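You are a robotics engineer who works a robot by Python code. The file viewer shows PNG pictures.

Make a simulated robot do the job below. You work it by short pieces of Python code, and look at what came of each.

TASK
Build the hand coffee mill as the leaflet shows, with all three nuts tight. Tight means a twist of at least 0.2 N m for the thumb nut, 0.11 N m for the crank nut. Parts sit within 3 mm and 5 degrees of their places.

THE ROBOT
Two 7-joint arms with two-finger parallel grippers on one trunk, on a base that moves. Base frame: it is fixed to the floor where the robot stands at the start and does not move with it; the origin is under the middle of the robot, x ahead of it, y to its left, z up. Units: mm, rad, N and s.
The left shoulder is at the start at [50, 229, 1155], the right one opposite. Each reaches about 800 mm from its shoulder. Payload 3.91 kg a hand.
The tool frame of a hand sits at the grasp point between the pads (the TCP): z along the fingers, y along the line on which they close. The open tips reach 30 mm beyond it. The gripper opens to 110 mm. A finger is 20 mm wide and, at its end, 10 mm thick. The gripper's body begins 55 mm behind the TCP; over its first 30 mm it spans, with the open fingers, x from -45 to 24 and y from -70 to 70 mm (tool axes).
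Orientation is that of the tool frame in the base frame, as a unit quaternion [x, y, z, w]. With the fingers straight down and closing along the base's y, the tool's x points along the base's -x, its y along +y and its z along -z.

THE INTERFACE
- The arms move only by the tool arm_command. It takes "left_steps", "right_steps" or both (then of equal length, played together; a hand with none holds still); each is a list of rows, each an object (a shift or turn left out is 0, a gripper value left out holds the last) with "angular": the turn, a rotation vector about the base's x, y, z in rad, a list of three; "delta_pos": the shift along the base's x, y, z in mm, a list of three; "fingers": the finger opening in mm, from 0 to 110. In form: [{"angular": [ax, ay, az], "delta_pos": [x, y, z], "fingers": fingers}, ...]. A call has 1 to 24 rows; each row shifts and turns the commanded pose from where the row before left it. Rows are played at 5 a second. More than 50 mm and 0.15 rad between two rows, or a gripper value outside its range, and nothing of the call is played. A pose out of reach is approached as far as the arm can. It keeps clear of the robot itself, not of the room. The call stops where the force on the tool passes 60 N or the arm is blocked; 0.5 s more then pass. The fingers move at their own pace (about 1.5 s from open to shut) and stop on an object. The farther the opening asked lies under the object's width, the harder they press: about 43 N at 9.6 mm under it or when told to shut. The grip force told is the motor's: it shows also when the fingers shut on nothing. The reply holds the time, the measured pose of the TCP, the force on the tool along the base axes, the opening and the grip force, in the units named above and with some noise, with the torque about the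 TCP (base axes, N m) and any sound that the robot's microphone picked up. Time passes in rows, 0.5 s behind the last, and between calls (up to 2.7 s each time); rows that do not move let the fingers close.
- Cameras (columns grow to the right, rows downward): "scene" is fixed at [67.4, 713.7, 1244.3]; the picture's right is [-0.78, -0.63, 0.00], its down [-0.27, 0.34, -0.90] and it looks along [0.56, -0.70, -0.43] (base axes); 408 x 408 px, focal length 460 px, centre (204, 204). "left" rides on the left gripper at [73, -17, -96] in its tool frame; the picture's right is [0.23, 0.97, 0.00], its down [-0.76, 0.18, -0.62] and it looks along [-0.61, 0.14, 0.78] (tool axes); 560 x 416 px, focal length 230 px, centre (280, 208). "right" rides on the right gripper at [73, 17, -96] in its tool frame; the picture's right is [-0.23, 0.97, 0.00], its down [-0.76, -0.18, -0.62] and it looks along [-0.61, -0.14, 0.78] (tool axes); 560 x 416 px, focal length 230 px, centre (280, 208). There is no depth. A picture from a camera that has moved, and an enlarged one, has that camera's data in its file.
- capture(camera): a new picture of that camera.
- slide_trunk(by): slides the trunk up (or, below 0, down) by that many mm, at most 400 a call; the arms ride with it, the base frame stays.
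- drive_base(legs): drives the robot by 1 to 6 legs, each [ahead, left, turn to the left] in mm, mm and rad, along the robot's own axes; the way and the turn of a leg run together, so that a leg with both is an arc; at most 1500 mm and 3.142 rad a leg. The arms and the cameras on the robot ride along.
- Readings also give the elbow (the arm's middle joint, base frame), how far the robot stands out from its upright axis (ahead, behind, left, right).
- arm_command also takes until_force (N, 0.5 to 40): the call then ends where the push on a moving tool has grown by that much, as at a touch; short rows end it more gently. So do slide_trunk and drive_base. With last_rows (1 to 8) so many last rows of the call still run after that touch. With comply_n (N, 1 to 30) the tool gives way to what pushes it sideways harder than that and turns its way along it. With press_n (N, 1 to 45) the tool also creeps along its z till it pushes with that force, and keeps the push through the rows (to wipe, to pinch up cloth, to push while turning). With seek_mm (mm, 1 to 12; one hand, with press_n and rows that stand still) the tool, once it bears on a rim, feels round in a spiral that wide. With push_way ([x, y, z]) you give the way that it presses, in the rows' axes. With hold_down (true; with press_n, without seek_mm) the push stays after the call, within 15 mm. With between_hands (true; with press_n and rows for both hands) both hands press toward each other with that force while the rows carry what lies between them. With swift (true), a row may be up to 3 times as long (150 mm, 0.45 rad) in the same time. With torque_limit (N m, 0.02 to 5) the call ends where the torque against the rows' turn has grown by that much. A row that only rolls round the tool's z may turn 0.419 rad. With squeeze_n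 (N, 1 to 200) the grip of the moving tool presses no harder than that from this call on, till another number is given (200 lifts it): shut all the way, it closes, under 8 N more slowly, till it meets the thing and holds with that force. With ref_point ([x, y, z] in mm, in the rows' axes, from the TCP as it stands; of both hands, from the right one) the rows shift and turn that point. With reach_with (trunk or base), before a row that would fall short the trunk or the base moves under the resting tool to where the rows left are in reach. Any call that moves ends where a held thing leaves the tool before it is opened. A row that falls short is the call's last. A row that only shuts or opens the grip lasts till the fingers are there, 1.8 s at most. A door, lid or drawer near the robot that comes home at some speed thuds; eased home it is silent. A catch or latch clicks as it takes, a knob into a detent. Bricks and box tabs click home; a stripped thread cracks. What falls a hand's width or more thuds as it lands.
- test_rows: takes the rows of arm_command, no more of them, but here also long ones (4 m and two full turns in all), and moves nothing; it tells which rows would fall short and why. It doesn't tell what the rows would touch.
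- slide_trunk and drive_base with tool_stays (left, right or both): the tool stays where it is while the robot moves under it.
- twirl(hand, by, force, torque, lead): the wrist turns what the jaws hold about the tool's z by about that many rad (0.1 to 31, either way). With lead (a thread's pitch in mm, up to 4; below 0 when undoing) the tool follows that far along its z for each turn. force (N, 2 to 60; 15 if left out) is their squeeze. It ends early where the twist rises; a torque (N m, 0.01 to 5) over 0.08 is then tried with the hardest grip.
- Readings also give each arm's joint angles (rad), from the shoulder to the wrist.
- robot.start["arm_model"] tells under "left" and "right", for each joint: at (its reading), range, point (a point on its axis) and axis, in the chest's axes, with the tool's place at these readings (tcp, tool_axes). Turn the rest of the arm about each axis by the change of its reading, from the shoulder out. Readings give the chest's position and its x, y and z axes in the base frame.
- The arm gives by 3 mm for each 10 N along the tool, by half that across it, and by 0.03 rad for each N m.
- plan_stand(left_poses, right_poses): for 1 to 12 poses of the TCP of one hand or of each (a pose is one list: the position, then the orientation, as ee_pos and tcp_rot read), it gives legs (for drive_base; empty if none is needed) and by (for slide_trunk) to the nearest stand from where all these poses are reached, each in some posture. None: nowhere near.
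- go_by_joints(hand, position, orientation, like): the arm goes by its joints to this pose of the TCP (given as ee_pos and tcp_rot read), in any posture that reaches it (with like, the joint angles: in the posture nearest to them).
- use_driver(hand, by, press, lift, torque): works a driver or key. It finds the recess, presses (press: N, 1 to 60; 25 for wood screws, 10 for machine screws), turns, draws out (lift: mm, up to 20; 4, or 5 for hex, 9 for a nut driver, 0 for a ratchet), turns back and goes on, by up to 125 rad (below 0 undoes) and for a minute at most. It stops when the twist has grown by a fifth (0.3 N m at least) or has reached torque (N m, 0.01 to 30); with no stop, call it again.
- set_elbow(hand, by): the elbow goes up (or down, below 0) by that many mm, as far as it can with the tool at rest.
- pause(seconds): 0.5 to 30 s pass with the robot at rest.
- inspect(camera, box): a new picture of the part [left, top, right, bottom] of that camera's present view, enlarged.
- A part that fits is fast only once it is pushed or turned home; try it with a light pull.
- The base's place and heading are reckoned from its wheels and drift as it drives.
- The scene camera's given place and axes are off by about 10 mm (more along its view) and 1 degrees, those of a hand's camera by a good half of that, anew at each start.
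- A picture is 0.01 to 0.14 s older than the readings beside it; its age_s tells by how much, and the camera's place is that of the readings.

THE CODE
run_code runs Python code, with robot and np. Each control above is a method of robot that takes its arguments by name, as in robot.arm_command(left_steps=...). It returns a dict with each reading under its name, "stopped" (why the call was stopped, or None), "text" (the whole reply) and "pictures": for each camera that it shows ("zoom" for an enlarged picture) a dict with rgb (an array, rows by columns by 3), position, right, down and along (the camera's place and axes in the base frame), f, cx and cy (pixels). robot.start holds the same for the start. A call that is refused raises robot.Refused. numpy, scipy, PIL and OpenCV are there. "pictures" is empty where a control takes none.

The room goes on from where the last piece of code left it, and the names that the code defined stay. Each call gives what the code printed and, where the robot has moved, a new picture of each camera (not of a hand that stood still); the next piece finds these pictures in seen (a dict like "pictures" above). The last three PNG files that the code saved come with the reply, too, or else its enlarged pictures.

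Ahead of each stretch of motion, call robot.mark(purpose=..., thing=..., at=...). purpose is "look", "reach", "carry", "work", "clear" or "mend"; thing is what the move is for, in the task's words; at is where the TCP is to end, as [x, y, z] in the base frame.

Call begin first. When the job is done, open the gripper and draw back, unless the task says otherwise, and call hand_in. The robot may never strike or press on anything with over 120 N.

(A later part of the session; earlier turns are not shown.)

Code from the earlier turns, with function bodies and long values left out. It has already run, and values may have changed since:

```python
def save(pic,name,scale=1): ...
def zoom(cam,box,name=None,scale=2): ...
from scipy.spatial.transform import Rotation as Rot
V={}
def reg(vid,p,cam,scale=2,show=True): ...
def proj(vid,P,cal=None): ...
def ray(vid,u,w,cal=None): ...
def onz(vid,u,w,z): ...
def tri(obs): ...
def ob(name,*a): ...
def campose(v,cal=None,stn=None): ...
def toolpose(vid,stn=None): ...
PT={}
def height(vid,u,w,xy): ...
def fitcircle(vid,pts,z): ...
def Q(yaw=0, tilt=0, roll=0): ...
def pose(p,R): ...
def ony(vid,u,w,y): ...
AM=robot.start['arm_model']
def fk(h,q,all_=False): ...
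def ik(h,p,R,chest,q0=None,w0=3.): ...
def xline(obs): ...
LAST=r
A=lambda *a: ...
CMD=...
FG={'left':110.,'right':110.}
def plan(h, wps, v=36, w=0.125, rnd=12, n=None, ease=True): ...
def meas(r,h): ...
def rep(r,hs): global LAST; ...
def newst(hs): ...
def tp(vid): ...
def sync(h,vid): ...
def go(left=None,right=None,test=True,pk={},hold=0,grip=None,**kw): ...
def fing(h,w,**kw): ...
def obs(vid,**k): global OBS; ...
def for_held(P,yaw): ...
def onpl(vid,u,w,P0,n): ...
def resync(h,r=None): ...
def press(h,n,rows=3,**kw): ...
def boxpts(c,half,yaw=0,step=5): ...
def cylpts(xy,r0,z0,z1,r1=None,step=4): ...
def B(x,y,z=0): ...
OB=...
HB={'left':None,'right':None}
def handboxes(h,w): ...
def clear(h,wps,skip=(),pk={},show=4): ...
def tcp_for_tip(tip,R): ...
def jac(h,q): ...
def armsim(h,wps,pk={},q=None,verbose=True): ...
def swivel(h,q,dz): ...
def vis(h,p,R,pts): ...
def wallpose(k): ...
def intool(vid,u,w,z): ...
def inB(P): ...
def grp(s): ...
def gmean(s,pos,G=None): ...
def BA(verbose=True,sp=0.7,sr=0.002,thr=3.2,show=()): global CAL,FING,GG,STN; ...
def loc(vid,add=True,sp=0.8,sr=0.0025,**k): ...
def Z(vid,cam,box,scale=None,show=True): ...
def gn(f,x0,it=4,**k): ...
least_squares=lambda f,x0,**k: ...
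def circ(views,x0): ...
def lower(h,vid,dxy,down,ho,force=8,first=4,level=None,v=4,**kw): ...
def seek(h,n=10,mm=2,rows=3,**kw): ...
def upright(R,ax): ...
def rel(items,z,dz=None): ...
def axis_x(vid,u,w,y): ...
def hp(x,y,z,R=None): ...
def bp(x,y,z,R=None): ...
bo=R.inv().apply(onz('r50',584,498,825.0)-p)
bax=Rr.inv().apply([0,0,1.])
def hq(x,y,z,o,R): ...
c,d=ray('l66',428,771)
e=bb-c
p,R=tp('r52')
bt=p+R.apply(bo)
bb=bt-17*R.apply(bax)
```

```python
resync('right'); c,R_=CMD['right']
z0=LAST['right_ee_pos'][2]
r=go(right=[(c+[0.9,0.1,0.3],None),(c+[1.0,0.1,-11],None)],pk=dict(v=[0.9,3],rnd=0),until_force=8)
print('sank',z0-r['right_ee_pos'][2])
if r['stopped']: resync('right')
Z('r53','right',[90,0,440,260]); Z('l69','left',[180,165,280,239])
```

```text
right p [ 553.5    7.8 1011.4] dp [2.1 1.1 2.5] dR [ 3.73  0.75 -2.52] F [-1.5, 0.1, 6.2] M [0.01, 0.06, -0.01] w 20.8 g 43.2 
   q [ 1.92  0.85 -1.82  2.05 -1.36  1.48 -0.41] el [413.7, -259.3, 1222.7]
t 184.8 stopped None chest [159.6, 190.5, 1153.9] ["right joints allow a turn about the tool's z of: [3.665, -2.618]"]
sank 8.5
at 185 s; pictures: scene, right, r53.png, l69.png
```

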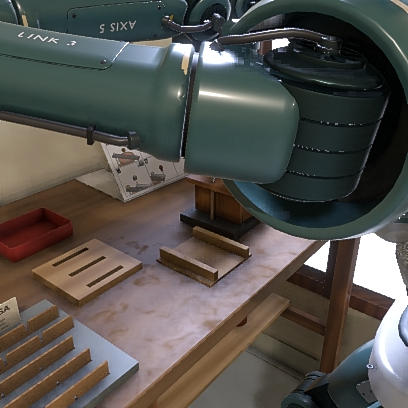

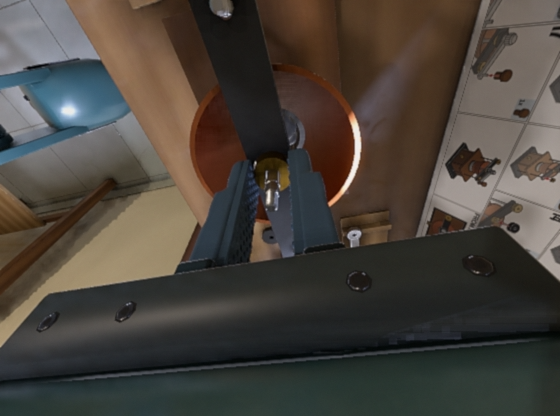

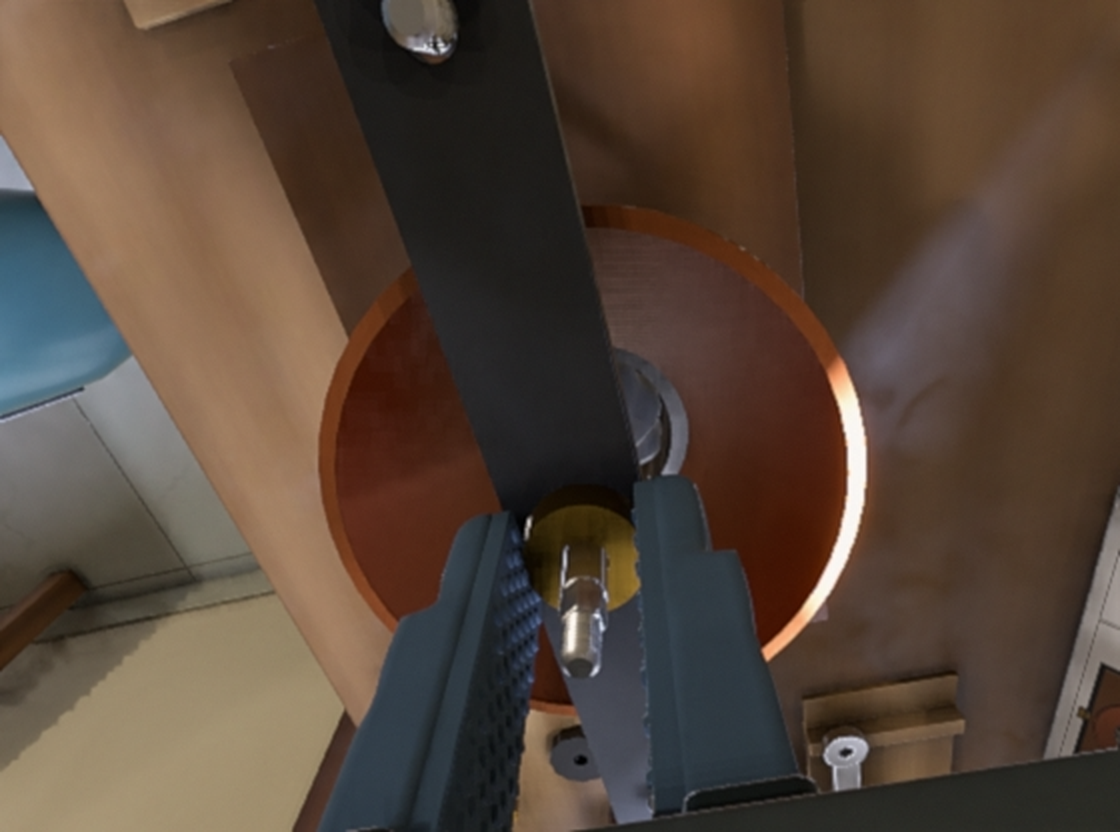

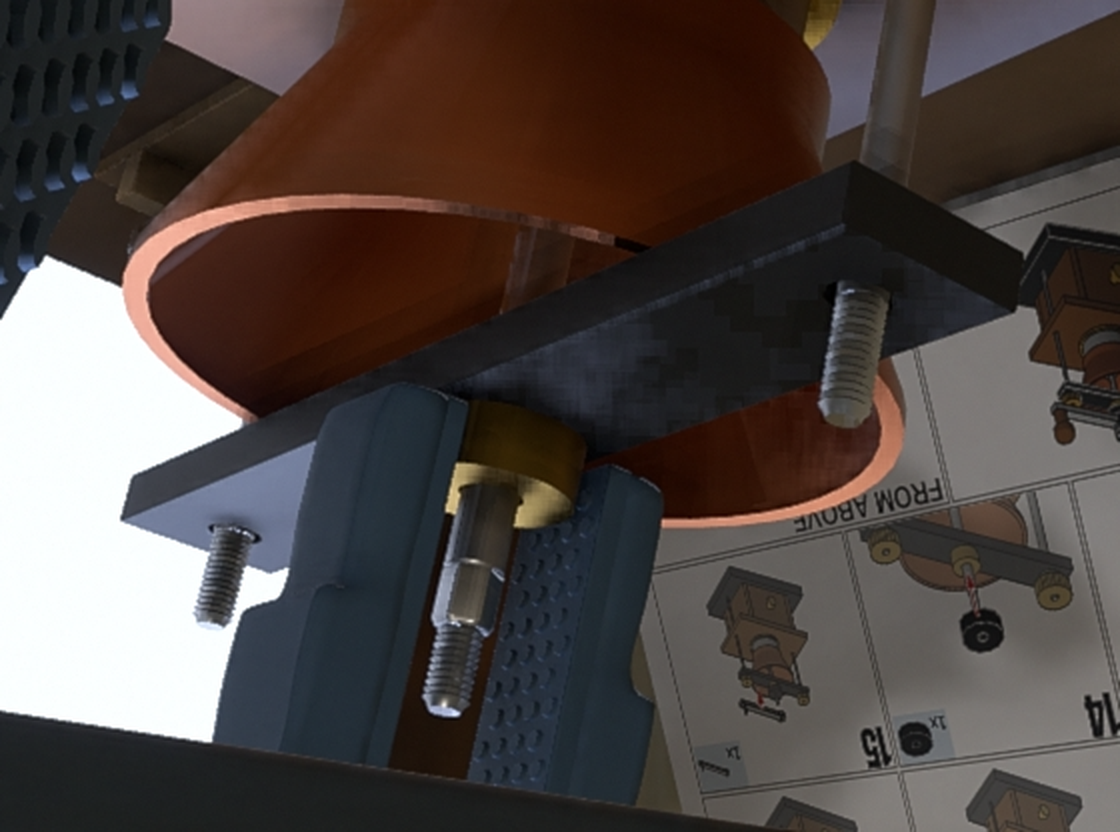

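```python
loc('r53',rodLtop=(405,16),uFL=(231,65),uBR=(829,619),crankH=(846,753),wheel=(581,760))
p,R=tp('r53'); print('bush top',p+R.apply(bo))
# which earlier views show the washers best
c=[]
for k,v in V.items():
    if v['cam']=='scene': continue
    try:
        a=proj(k,PT['wash1']); b=proj(k,PT['wash1']+[5,0,0]); b2=proj(k,PT['wash1']+[0,5,0]); cc,RR=campose(v)
        if (PT['wash1']-cc)@RR[:,2]>0 and 0<a[0]<v['rgb'].shape[1]*v['s'] and 0<a[1]<v['rgb'].shape[0]*v['s']: c.append((round(max(np.linalg.norm(a-b),np.linalg.norm(a-b2)),1),k,np.round(a)))
    except Exception as e: pass
print(sorted(c,key=lambda t:-t[0])[:12])
for k in OB: print(k,OB[k].min(0).round(),OB[k].max(0).round())
print(AM['right'])
```

```text
loc [ 1.01 -0.23 -0.11] [0.3  0.34 0.45] res {}
 tool [ 553.1     8.29 1012.04] vs cmd [1.7  1.59 3.14] [ 1.5  -0.75 -2.2 ]
bush top [553.05   8.75 988.81]
[(np.float64(34.7), 'r46', array([213., 552.])), (np.float64(34.1), 'r24', array([506., 704.])), (np.float64(28.9), 'r20', array([147.,  61.])), (np.float64(24.3), 'r30', array([216., 469.])), (np.float64(23.2), 'r34', array([502., 718.])), (np.float64(21.8), 'r33', array([491., 645.])), (np.float64(21.2), 'r5', array([633., 668.])), (np.float64(20.2), 'r28', array([273., 412.])), (np.float64(17.5), 'r23', array([259., 733.])), (np.float64(17.0), 'r2', array([207., 475.])), (np.float64(16.2), 'r11', array([324., 417.])), (np.float64(8.5), 'r8', array([738., 491.]))]
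rodL [549.  80. 819.] [555.  86. 994.]
rodR [551. -70. 819.] [557. -64. 994.]
back [598. -51. 819.] [609.  68. 889.]
base [486. -88. 801.] [621. 104. 819.]
wall [ 100. -452.  800.] [ 900. -428. 1400.]
table [ 370. -410.  789.] [930. 610. 801.]
leaflet [ 745. -302.  801.] [ 930.  118. 1051.]
wallR [500. -53. 819.] [598. -42. 889.]
wallL [498.  57. 819.] [597.  68. 889.]
stand [439. 117. 801.] [551. 241. 823.]
top [494. -81. 889.] [612.  96. 899.]
trayblue [390. 405. 800.] [610. 595. 840.]
tray [ 405. -406.  802.] [ 585. -136.  816.]
nuts [ 422. -299.  816.] [ 509. -165.  836.]
crank [ 625. -330.  817.] [ 639. -210.  842.]
bush [542.  -3. 900.] [564.  19. 909.]
shaft [545.  -0. 909.] [ 561.   16. 1019.]
knob [ 488. -270.  816.] [ 518. -240.  853.]
cone [537.  -8. 912.] [569.  24. 942.]
ringburr [523. -22. 900.] [583.  38. 930.]
red [740. 267. 801.] [850. 383. 829.]
hopper [501. -44. 924.] [605.  60. 972.]
bridge [538. -81. 972.] [568.  96. 980.]
{'at': [1.42279, 0.66549, -0.93934, 2.4562, -1.20969, 1.99631, -1.30952], 'range': [[-1.15192, 2.96706], [-0.40143, 2.56563], [-2.56563, 2.56563], [0.03491, 2.51327], [-2.86234, 2.86234], [-2.00713, 2.00713], [-3.00197, 3.00197]], 'point': [[50.0, -164.6, 0.0], [50.0, -229.0, 0.0], [122.4, -286.4, -10.8], [302.8, -407.7, -25.7], [299.0, -321.2, 20.3], [251.0, -141.7, 104.5], [251.0, -141.7, 49.5]], 'axis': [[0.0, -1.0, 0.0], [-0.1474, 0.0, -0.9891], [0.778, -0.6174, -0.1159], [-0.2415, -0.4643, 0.8521], [-0.2353, 0.8799, 0.4128], [-0.9661, -0.2583, 0.0], [0.0, 0.0, -1.0]], 'slides': [False, False, False, False, False, False, False], 'tcp': [251.0, -141.7, -85.5], 'tool_axes': [[-1.0, 0.0, 0.0], [0.0, 1.0, 0.0], [0.0, 0.0, -1.0]]}
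at 185 s; pictures: none, as the robot has not moved
```

```python
for k in ['r24','r20','r30']: save(V[k],k+'b.png',2); print(k,tp(k)[0],tp(k)[1].as_euler('zyx',degrees=True))
```

```text
r24 [ 554.92 -171.34  872.39] [-139.87    0.04 -179.85]
r20 [ 569.56 -145.04 1011.3 ] [172.04   0.1  179.96]
r30 [ 553.39 -367.3   914.64] [-90.     0.41 171.88]
at 185 s; pictures: r24b.png, r20b.png, r30b.png
```

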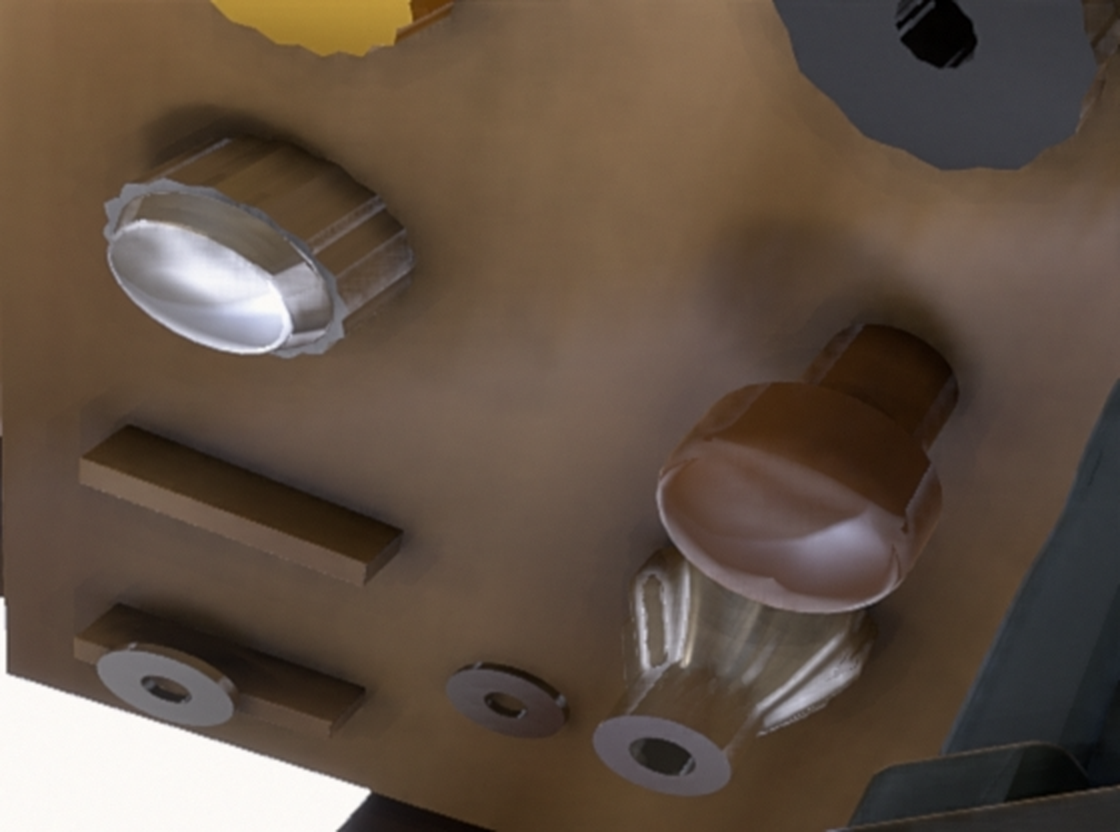

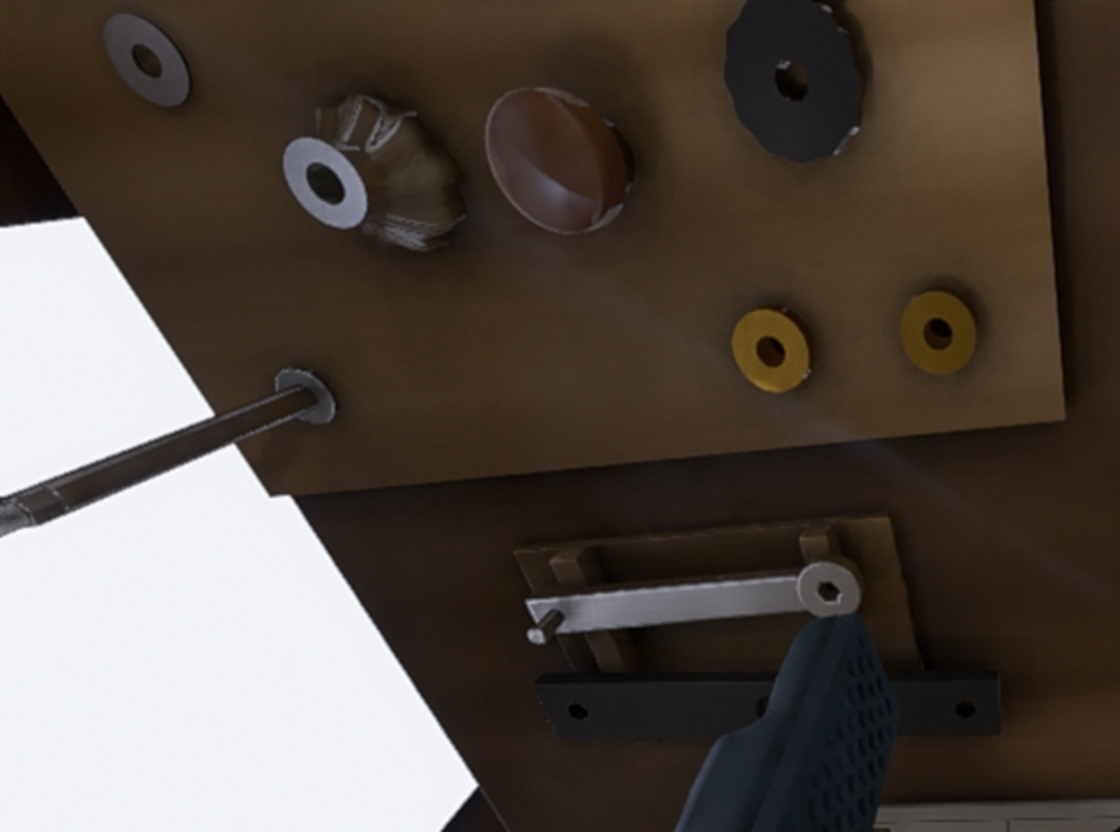

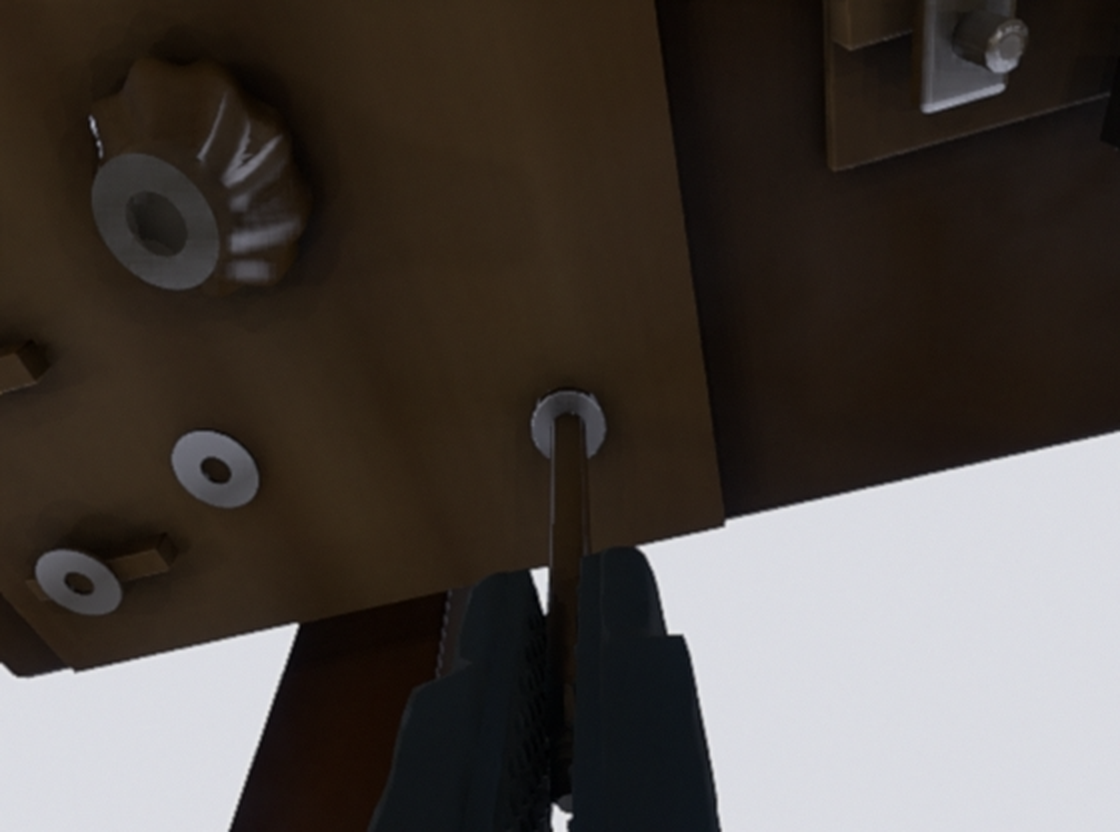

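```python
print(proj('r24',PT['wash1']),proj('r24',PT['wash2']),proj('r30',PT['wash1']),proj('r30',PT['wash2']))
for uv in [(121,604),(364,688),(129,426),(401,529)]: print('bottom',onz('r24',*uv,815.6))
for z in (823.6,):
  for uv in [(76,638),(76,657),(332,717),(331,736),(80,461),(80,483),(366,563),(365,585)]: print('top',onz('r24',*uv,z))
print('r30 ridge',[onz('r30',*uv,823.6) for uv in [(157,545),(169,571),(27,585),(42,602)]])
print('w1',fitcircle('r30',[(171,455),(183,435),(205,431),(240,447),(259,480),(250,502),(226,508),(190,492)],817.2),fitcircle('r30',[(200,466),(212,456),(228,464),(231,477),(219,484),(205,478)],817.2))
print('w2',fitcircle('r30',[(35,570),(47,552),(70,549),(105,566),(122,595),(112,611),(90,614),(52,598)],825.2))
print('chrome top',tri([('r24',200,287),('r49',618,741)]))
print('knob top',tri([('r24',783,530),('r20',545,160)]))
```

```text
[505.84 704.29] [166.06 689.12] [215.99 469.2 ] [ 79.08 582.54]
bottom [ 420.97 -374.02  815.6 ]
bottom [ 454.97 -374.06  815.6 ]
bottom [ 420.47 -329.42  815.6 ]
bottom [ 454.67 -328.84  815.6 ]
top [ 420.99 -373.18  823.6 ]
top [ 421.09 -378.51  823.6 ]
top [ 455.18 -371.31  823.6 ]
top [ 455.63 -377.03  823.6 ]
top [ 420.66 -329.23  823.6 ]
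top [ 420.76 -334.12  823.6 ]
top [ 455.02 -327.98  823.6 ]
top [ 455.5  -333.28  823.6 ]
r30 ridge [array([ 456.14, -372.45,  823.6 ]), array([ 454.7 , -379.34,  823.6 ]), array([ 420.46, -374.5 ,  823.6 ]), array([ 420.49, -379.57,  823.6 ])]
w1 (array([ 475.34, -361.95]), np.float64(9.178967237737954), np.float64(0.2769712282017469)) (array([ 475.45, -361.82]), np.float64(3.368620365676058), np.float64(0.11100863873125988))
w2 (array([ 433.85, -376.19]), np.float64(9.189376760366223), np.float64(0.16171258784123488))
chrome top (array([ 437.  , -276.2 ,  831.75]), [0.21864328138945785, 0.21864328138935407])
knob top (array([ 504.97, -255.98,  847.01]), [0.3506050907053687, 0.35060509070533546])
at 185 s; pictures: none, as the robot has not moved
```

```python
from PIL import Image, ImageDraw
ks=[k for k in V if V[k]['cam']=='scene']; print(ks)
W=Image.new('RGB',(6*260,4*260))
ims=[('start',robot.start['pictures']['scene']['rgb'])]+[(k,V[k]['rgb']) for k in ks]
for i,(k,a) in enumerate(ims[:24]):
    im=Image.fromarray(np.asarray(a,np.uint8)); im.thumbnail((258,258)); ImageDraw.Draw(im).text((3,3),k,fill=(255,255,0)); W.paste(im,((i%6)*260,(i//6)*260))
W.save('thumbs.png')
```

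```text
['s1', 's2', 's3', 's4', 's5', 's6', 's7', 's8', 's9', 's10', 's11', 's12', 's13', 's14', 's15', 's16', 's17', 's18', 's19', 's20', 's21']
at 185 s; pictures: thumbs.png
```

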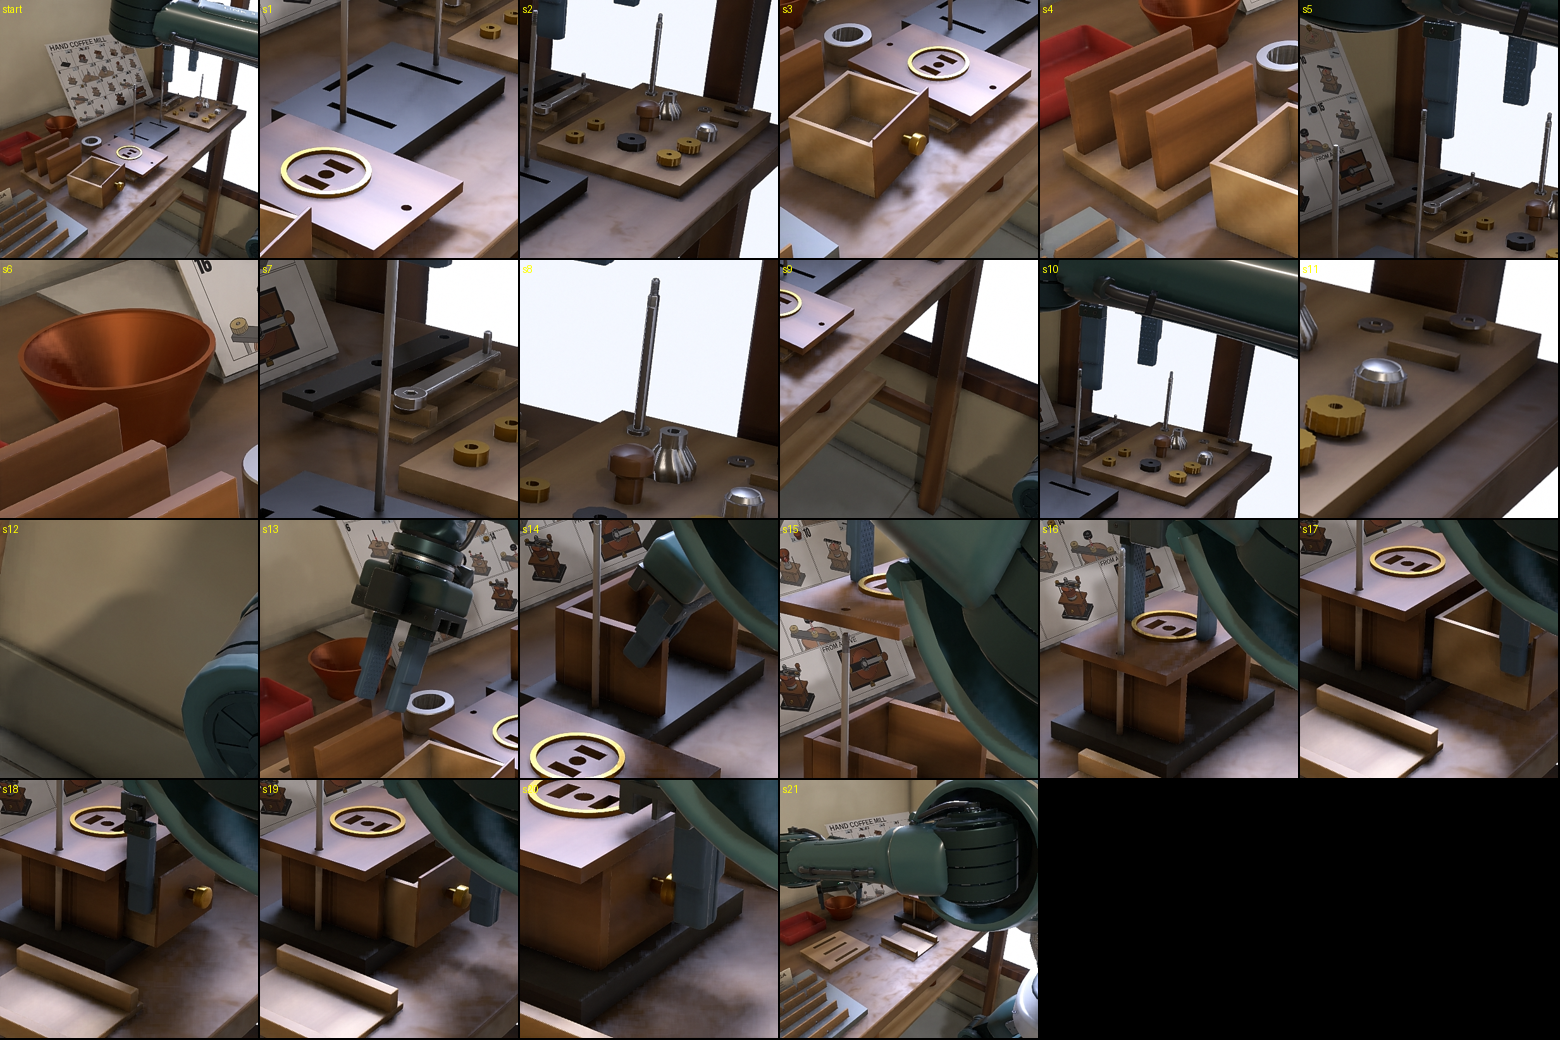

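```python
sync('right','r53'); CMD['right'][0]=CMD['right'][0]-[0,0,1.8]; HB['right']=None
OB['bush2']=cylpts((553,8),11,980,989)
OB['ridges']=np.vstack([boxpts(A(438,-376.3,819.6),A(17,3,4),0,2),boxpts(A(438,-331.5,819.6),A(17,3,4),0,2),cylpts((433.85,-376.2),9.2,823.6,825.2,step=2)])
OB['nuts']=np.vstack([cylpts((439.7,-179.9),15,816,828),cylpts((437,-226.1),15,816,828),cylpts((437,-276.2),13,816,836),cylpts((494.5,-197.6),17,816,826)])
c0=CMD['right'][0]
Rw=Q(-93,2)
ph=A(475.4,-360.5,815.6+11)-Rw.apply([0,0,30])-A(0.5,0.3,2.0)
wp=[(c0+[0,0,30],None),(c0+[0,-8,54],None),(A(525,-150,1040),Rw),(A(484,-325,940),Rw,26),(ph+[0,2,30],Rw),(ph,Rw)]
pk=dict(v=[18,26,40,40,28,12],rnd=10)
FG['right']=30
clear('right',wp,pk=pk,show=7); armsim('right',wp,pk); go(right=wp,pk=pk,test='only')
```

```text
sync [1.7  1.59 3.14] [ 1.5  -0.75 -2.2 ]
right 19 rows; bridge/tip-1 3@0, ridges/tip-1 4@18, bush2/tip-1 5@0, tray/tip-1 9@18, shaft/tip1 11@2, wall/body2 16@18, table/tip-1 23@18, hopper/tip1 26@0, rodR/tip1 27@5
right q end [ 1.82  1.7  -2.14  1.73 -1.69  1.27 -1.46] elbow end [ 189.67 -348.09 1137.7 ] min y [ 217.28 -349.03 1150.01] joint margin [0.93 0.83 0.43 0.42 1.17 0.3  1.54]
TEST 19 every row is in reach
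at 185 s; pictures: scene
```

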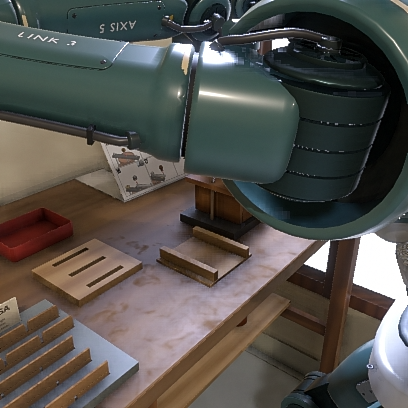

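```python
robot.mark(purpose='clear',thing='second bush',at=(c0+[0,-8,54]).tolist())
fing('right',30)
robot.mark(purpose='reach',thing='first washer',at=(ph-[0,0,9]).tolist())
go(right=wp,pk=pk)
Z('r54','right',[130,80,370,258]); Z('l70','left',[180,165,280,239])
```

```text
right p [ 553.4    7.8 1011.5] dp [ 0.3  -0.49  1.26] dR [ 0.82  0.09 -1.73] F [0.6, 0.2, 0.9] M [0.04, 0.02, -0.02] w 29.8 g 0.0 
   q [ 1.92  0.85 -1.82  2.05 -1.36  1.48 -0.41] el [413.7, -259.3, 1222.7]
t 185.8 stopped None chest [160.1, 190.3, 1153.8] ["right joints allow a turn about the tool's z of: [3.665, -2.618]"]
right p [ 474.5 -359.8  853.5] dp [-0.45 -0.05 -1.08] dR [ 3.82  1.77 -2.86] F [0.1, -0.3, -0.6] M [0.03, 0.03, -0.01] w 26.8 g 0.0 
   q [ 1.71  1.69 -2.04  1.73 -1.68  1.25 -1.45] el [192.3, -350.8, 1139.3]
t 189.9 stopped None chest [159.0, 189.9, 1151.3] ["right joints allow a turn about the tool's z of: [4.363, -1.396]"]
at 190 s; pictures: scene, right, r54.png, l70.png
```

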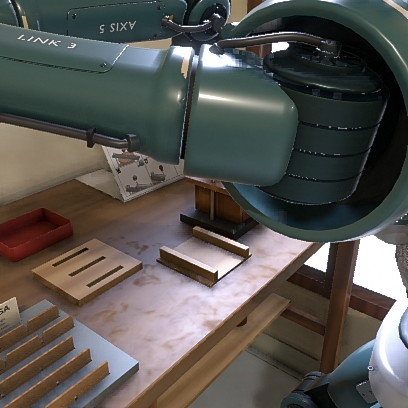

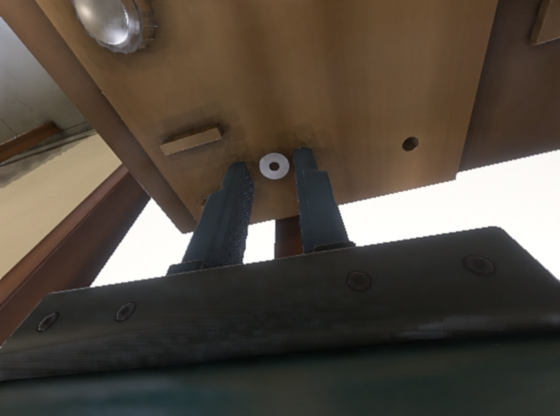

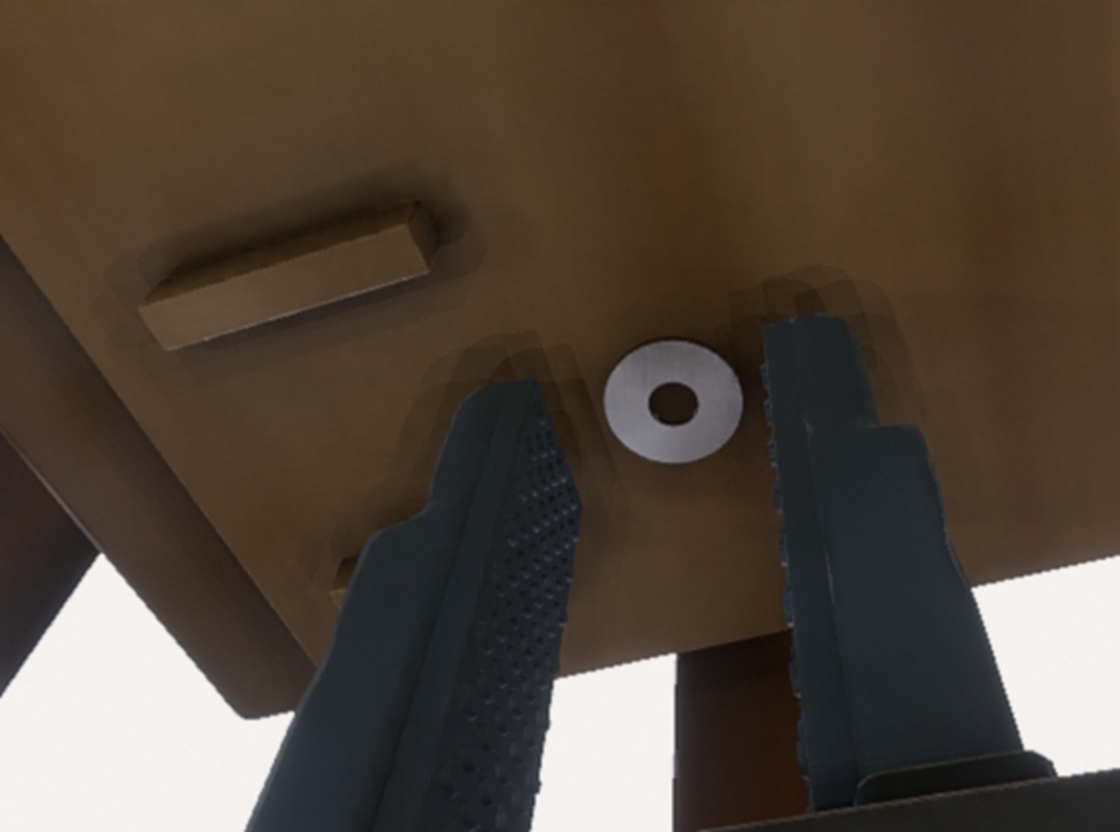

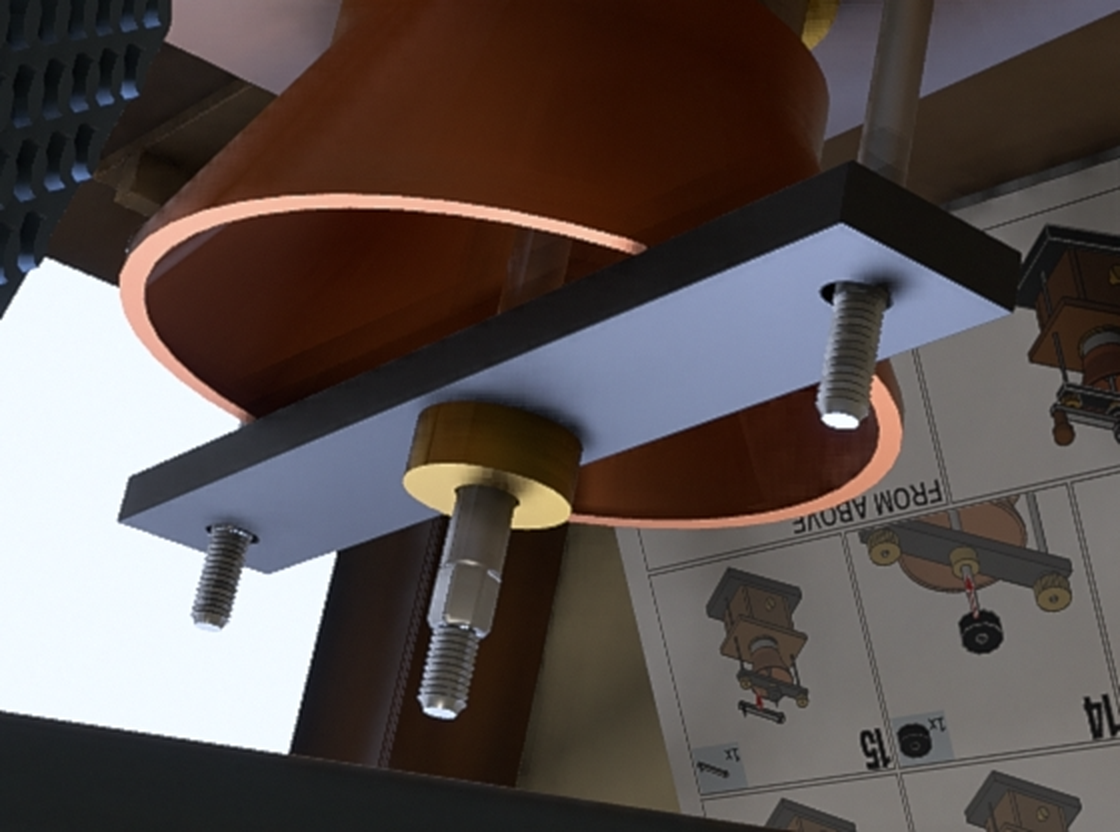

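```python
Z('r55','right',[0,0,560,416],show=False)
print(proj('r55',PT['trayhole']),proj('r55',PT['tBR']),proj('r55',PT['tFR']),proj('r54',PT['wash1']))
obs('r55',trayhole=(820,288),tBR=(911,359))
loc('r54',wash1=(673,404))
p,R=tp('r54'); print('tip',p+R.apply([0,0,30]),'washer in tool',R.inv().apply(PT['wash1']-p))
print(fitcircle('r54',[(604,400),(622,360),(670,340),(722,357),(742,400),(724,445),(675,464),(625,447)],817.2))
print([onz('r54',*uv,823.6) for uv in [(138,309),(168,350),(406,222),(430,272),(330,592)]])
for s in (1,-1):
    print([np.round(p+R.apply([a,s*b,30]),1) for a in (10,-10) for b in (13.4,23.4)])
```

```text
[818.59 285.4 ] [908.84 357.71] [412.14 467.33] [670.87 400.42]
loc [-0.14  0.26 -0.44] [ 0.7   0.53 -0.11] res {}
 tool [ 475.5  -359.53  853.23] vs cmd [ 0.54  0.22 -1.35] [ 1.25  3.37 -0.91]
tip [ 475.34 -360.54  823.25] washer in tool [-0.84  0.38 36.05]
(array([ 475.64, -361.71]), np.float64(9.141523040773224), np.float64(0.15545406370150872))
[array([ 420.97, -328.61,  823.6 ]), array([ 421.25, -334.12,  823.6 ]), array([ 455.37, -328.09,  823.6 ]), array([ 455.4 , -334.07,  823.6 ]), array([ 421.17, -373.29,  823.6 ])]
[array([ 489.3, -351.3,  822.9]), array([ 499.2, -351.8,  822.8]), array([ 488.2, -371.2,  823.5]), array([ 498.2, -371.8,  823.5])]
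[array([ 462.5, -349.8,  823. ]), array([ 452.5, -349.3,  823. ]), array([ 461.4, -369.8,  823.6]), array([ 451.4, -369.3,  823.7])]
at 190 s; pictures: 424_zoom.png
```

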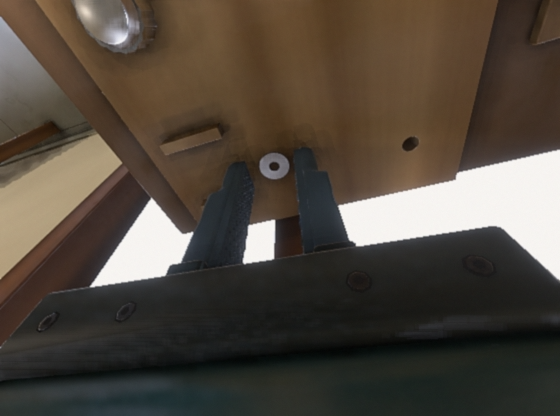

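```python
sync('right','r54'); c,R_=CMD['right']; z0=LAST['right_ee_pos'][2]
r=go(right=[(c+[0.2,-0.7,-4],None),(c+[0.2,-0.7,-10.5],None)],pk=dict(v=[2.5,1.8],rnd=0),until_force=3)
print('sank',z0-r['right_ee_pos'][2]); resync('right')
r=robot.arm_command(right_steps=[{'delta_pos':[0,0,0]},{'fingers':0.0}],press_n=3,squeeze_n=12); newst(['right']); rep(r,['right']); FG['right']=0; resync('right')
Z('r56','right',[210,120,340,217])
```

```text
sync [ 0.54  0.22 -1.35] [ 1.25  3.37 -0.91]
right p [ 475.  -361.7  846.6] dp [-0.7  -1.47  3.87] dR [ 1.11 -2.98 -1.93] F [0.1, 0.6, 0.4] M [0.02, -0.01, 0.0] w 26.8 g 0.1 
   q [ 1.69  1.68 -2.05  1.72 -1.67  1.23 -1.45] el [192.9, -350.3, 1141.6]
t 191.7 stopped stopped in row 6 (right hand): the force on the tool changed by as much as was asked; the commanded pose now lies on the row's line, as far along as the tool got chest [158.9, 189.9, 1151.2] ["right joints allow a turn about the tool's z of: [4.363, -1.396]", "stopped in row 6 (right hand): the force on the tool changed by as much as was asked; the commanded pose now lies on the row's line, as far along as the tool got"]
sank 6.899999999999977
right p [ 475.6 -361.2  845.5] dp [ 0.6  0.5 -1.1] dR [ 2.56 -1.61 -1.96] F [-0.6, 0.0, 2.5] M [0.0, 0.01, 0.01] w 16.3 g 12.9 
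   q [ 1.69  1.68 -2.05  1.71 -1.67  1.22 -1.46] el [192.9, -350.3, 1141.6]
t 192.9 stopped None chest [158.8, 190.1, 1151.3] ["right joints allow a turn about the tool's z of: [4.363, -1.396]"]
at 193 s; pictures: scene, right, r56.png
```

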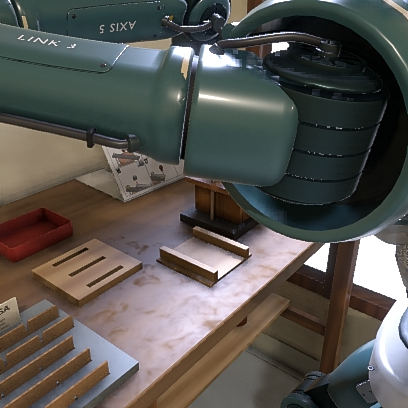

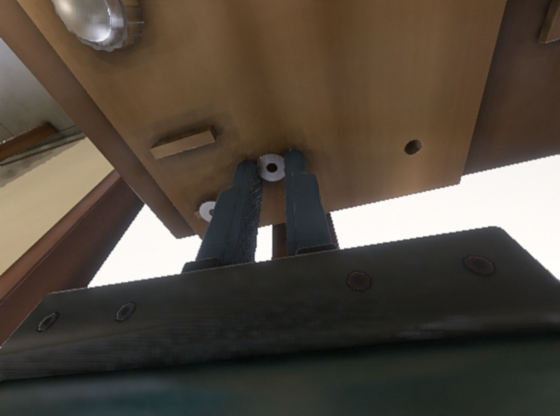

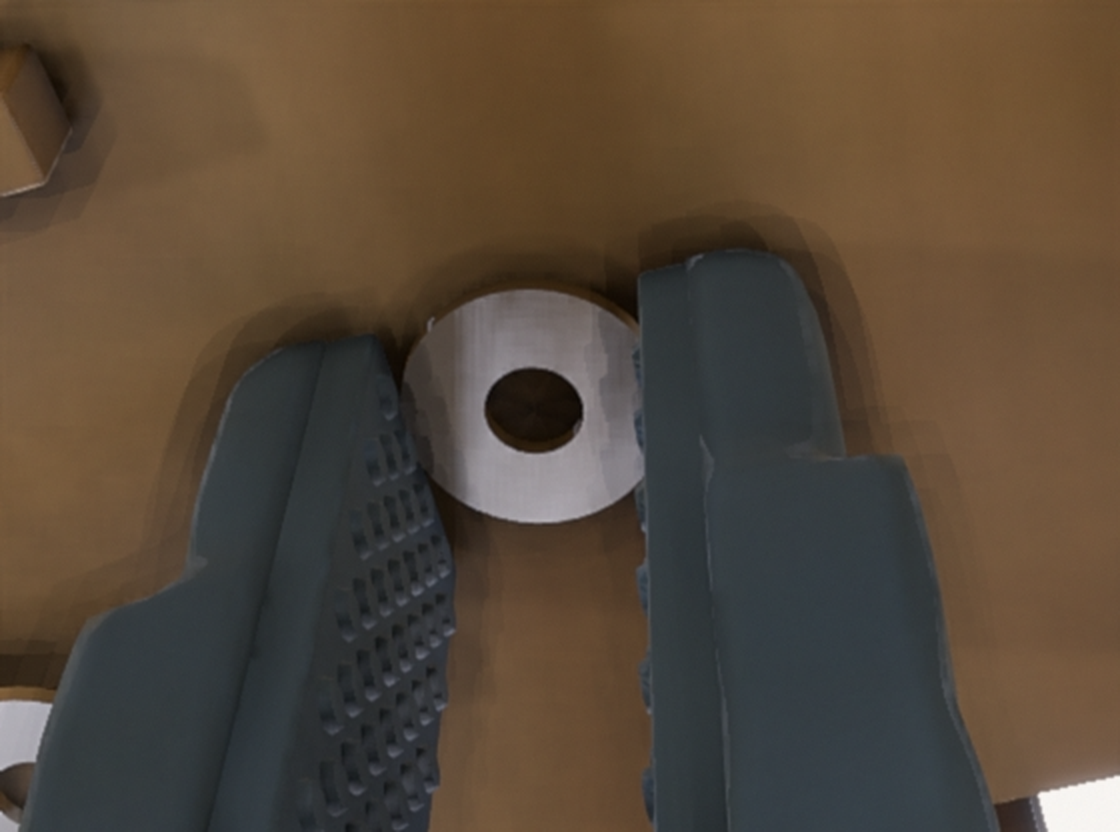

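```python
Z('r57','right',[0,0,560,416],show=False)
print(proj('r57',PT['trayhole']),proj('r57',PT['tBR']),proj('r57',PT['tFR']))
PT['rg1']=A(455.4,-334.07,823.6)
obs('r56',rg1=(45,186))
loc('r57',trayhole=(826,294),tBR=(918,367))
p,R=tp('r57'); wo=R.inv().apply(onz('r56',534,410,817.2)-p); print(wo,p)
sync('right','r57'); Rr=CMD['right'][1]; wax=Rr.inv().apply([0,0,1.])
HB['right']=(wo+[0,0,0.8],A(9,9,0.8),Rot.identity(),17)
c0=CMD['right'][0]; Rt=Rot.from_euler('z',3,degrees=True)*Rr
BIAS=A(0.3,0,1.5)
wp=[(c0+[0,1,25],Rr),(c0+[12,45,120],Rr),(hq(530,-130,1020,wo,Rt),Rt),(hq(548,10,1040,wo,Rt),Rt),(hq(551.7,80,1024,wo,Rt)+BIAS,Rt),(hq(551.7,82.7,1010,wo,Rt)+BIAS,Rt),(hq(551.7,82.7,1000,wo,Rt)+BIAS,Rt)]
pk=dict(v=[14,34,40,40,32,14,8],rnd=6)
clear('right',wp,pk=pk,show=7); armsim('right',wp,pk); go(right=wp,pk=pk,test='only')
```

```text
[830.8 292.8] [924.22 367.55] [405.46 480.58]
loc [ 1.01 -0.06  0.16] [-0.54 -1.63  0.89] res {}
 tool [ 477.   -361.34  846.06] vs cmd [ 1.4  -0.14  0.56] [-0.03 -3.32 -0.66]
[ 2.33 -0.03 28.8 ] [ 477.   -361.34  846.06]
sync [ 1.4  -0.14  0.56] [-0.03 -3.32 -0.66]
right 20 rows; tray/held 1@0, ridges/tip-1 3@0, rodL/held 6@19, wall/body2 14@0, table/held 16@0, shaft/held 16@14, bridge/held 20@19, hopper/tip1 31@19, rodR/tip1 32@12
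right q end [ 1.88  0.61 -1.69  1.97 -1.33  1.55 -0.23] elbow end [ 463.11 -199.58 1228.82] min y [ 210.01 -349.52 1147.4 ] joint margin [1.02 0.84 0.53 0.42 1.19 0.27 1.54]
TEST 20 every row is in reach
at 193 s; pictures: scene, 430_zoom.png
```

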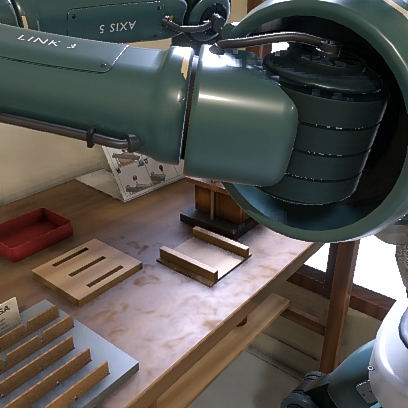

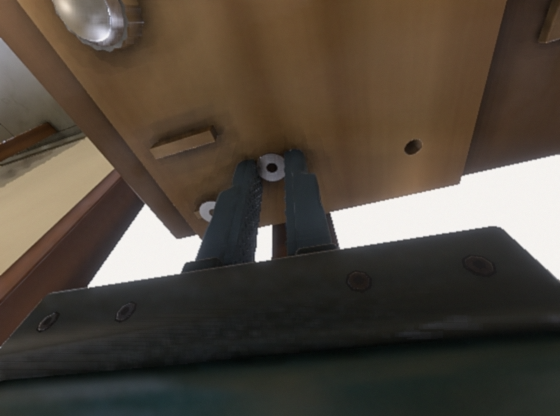

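```python
robot.mark(purpose='carry',thing='first washer',at=hq(551.7,82.7,981.5,wo,Rt).tolist())
go(right=[(c0+[0,1,12],Rr)],pk=dict(v=6))
Z('r58','right',[210,120,340,217])
```

```text
right p [ 474.4 -359.9  856.5] dp [-2.6   0.44 -1.56] dR [ 3.97  0.26 -1.27] F [-0.7, -0.3, 0.1] M [0.02, 0.0, -0.02] w 16.3 g 12.1 
   q [ 1.7   1.7  -2.02  1.74 -1.68  1.26 -1.46] el [188.4, -348.3, 1139.2]
t 194.0 stopped None chest [158.9, 189.9, 1151.3] ["right joints allow a turn about the tool's z of: [4.363, -1.396]"]
at 194 s; pictures: scene, right, r58.png
```

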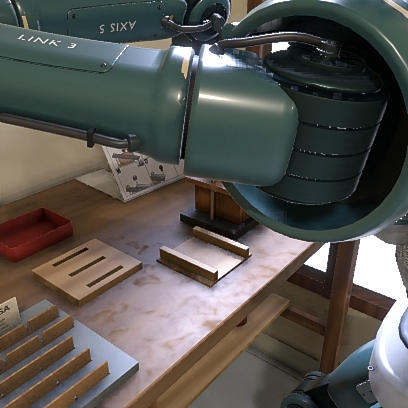

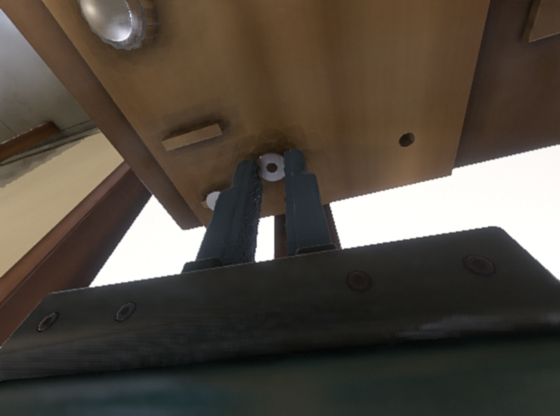

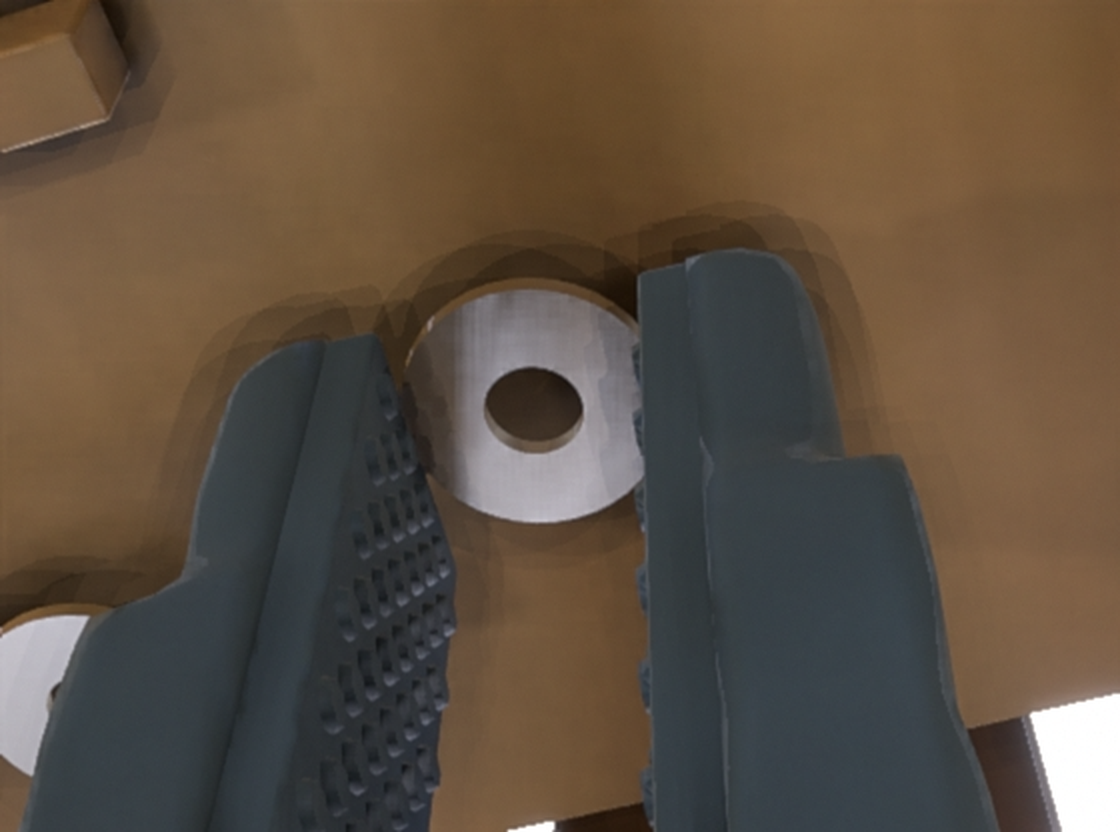

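```python
go(right=wp[1:],pk=dict(v=[34,40,40,32,14,8],rnd=6))
Z('r59','right',[210,100,340,197]); Z('l71','left',[230,175,290,220])
```

```text
right p [ 552.7   83.  1029.8] dp [ 0.67  1.66 -0.56] dR [-1.66  1.25 -1.28] F [-1.3, 0.5, -0.2] M [0.01, 0.01, 0.02] w 16.3 g 12.4 
   q [ 1.86  0.6  -1.68  1.97 -1.33  1.57 -0.22] el [464.9, -198.3, 1224.1]
t 198.1 stopped None chest [159.0, 189.8, 1151.5] ["right joints allow a turn about the tool's z of: [3.316, -2.793]"]
at 198 s; pictures: scene, right, r59.png, l71.png
```

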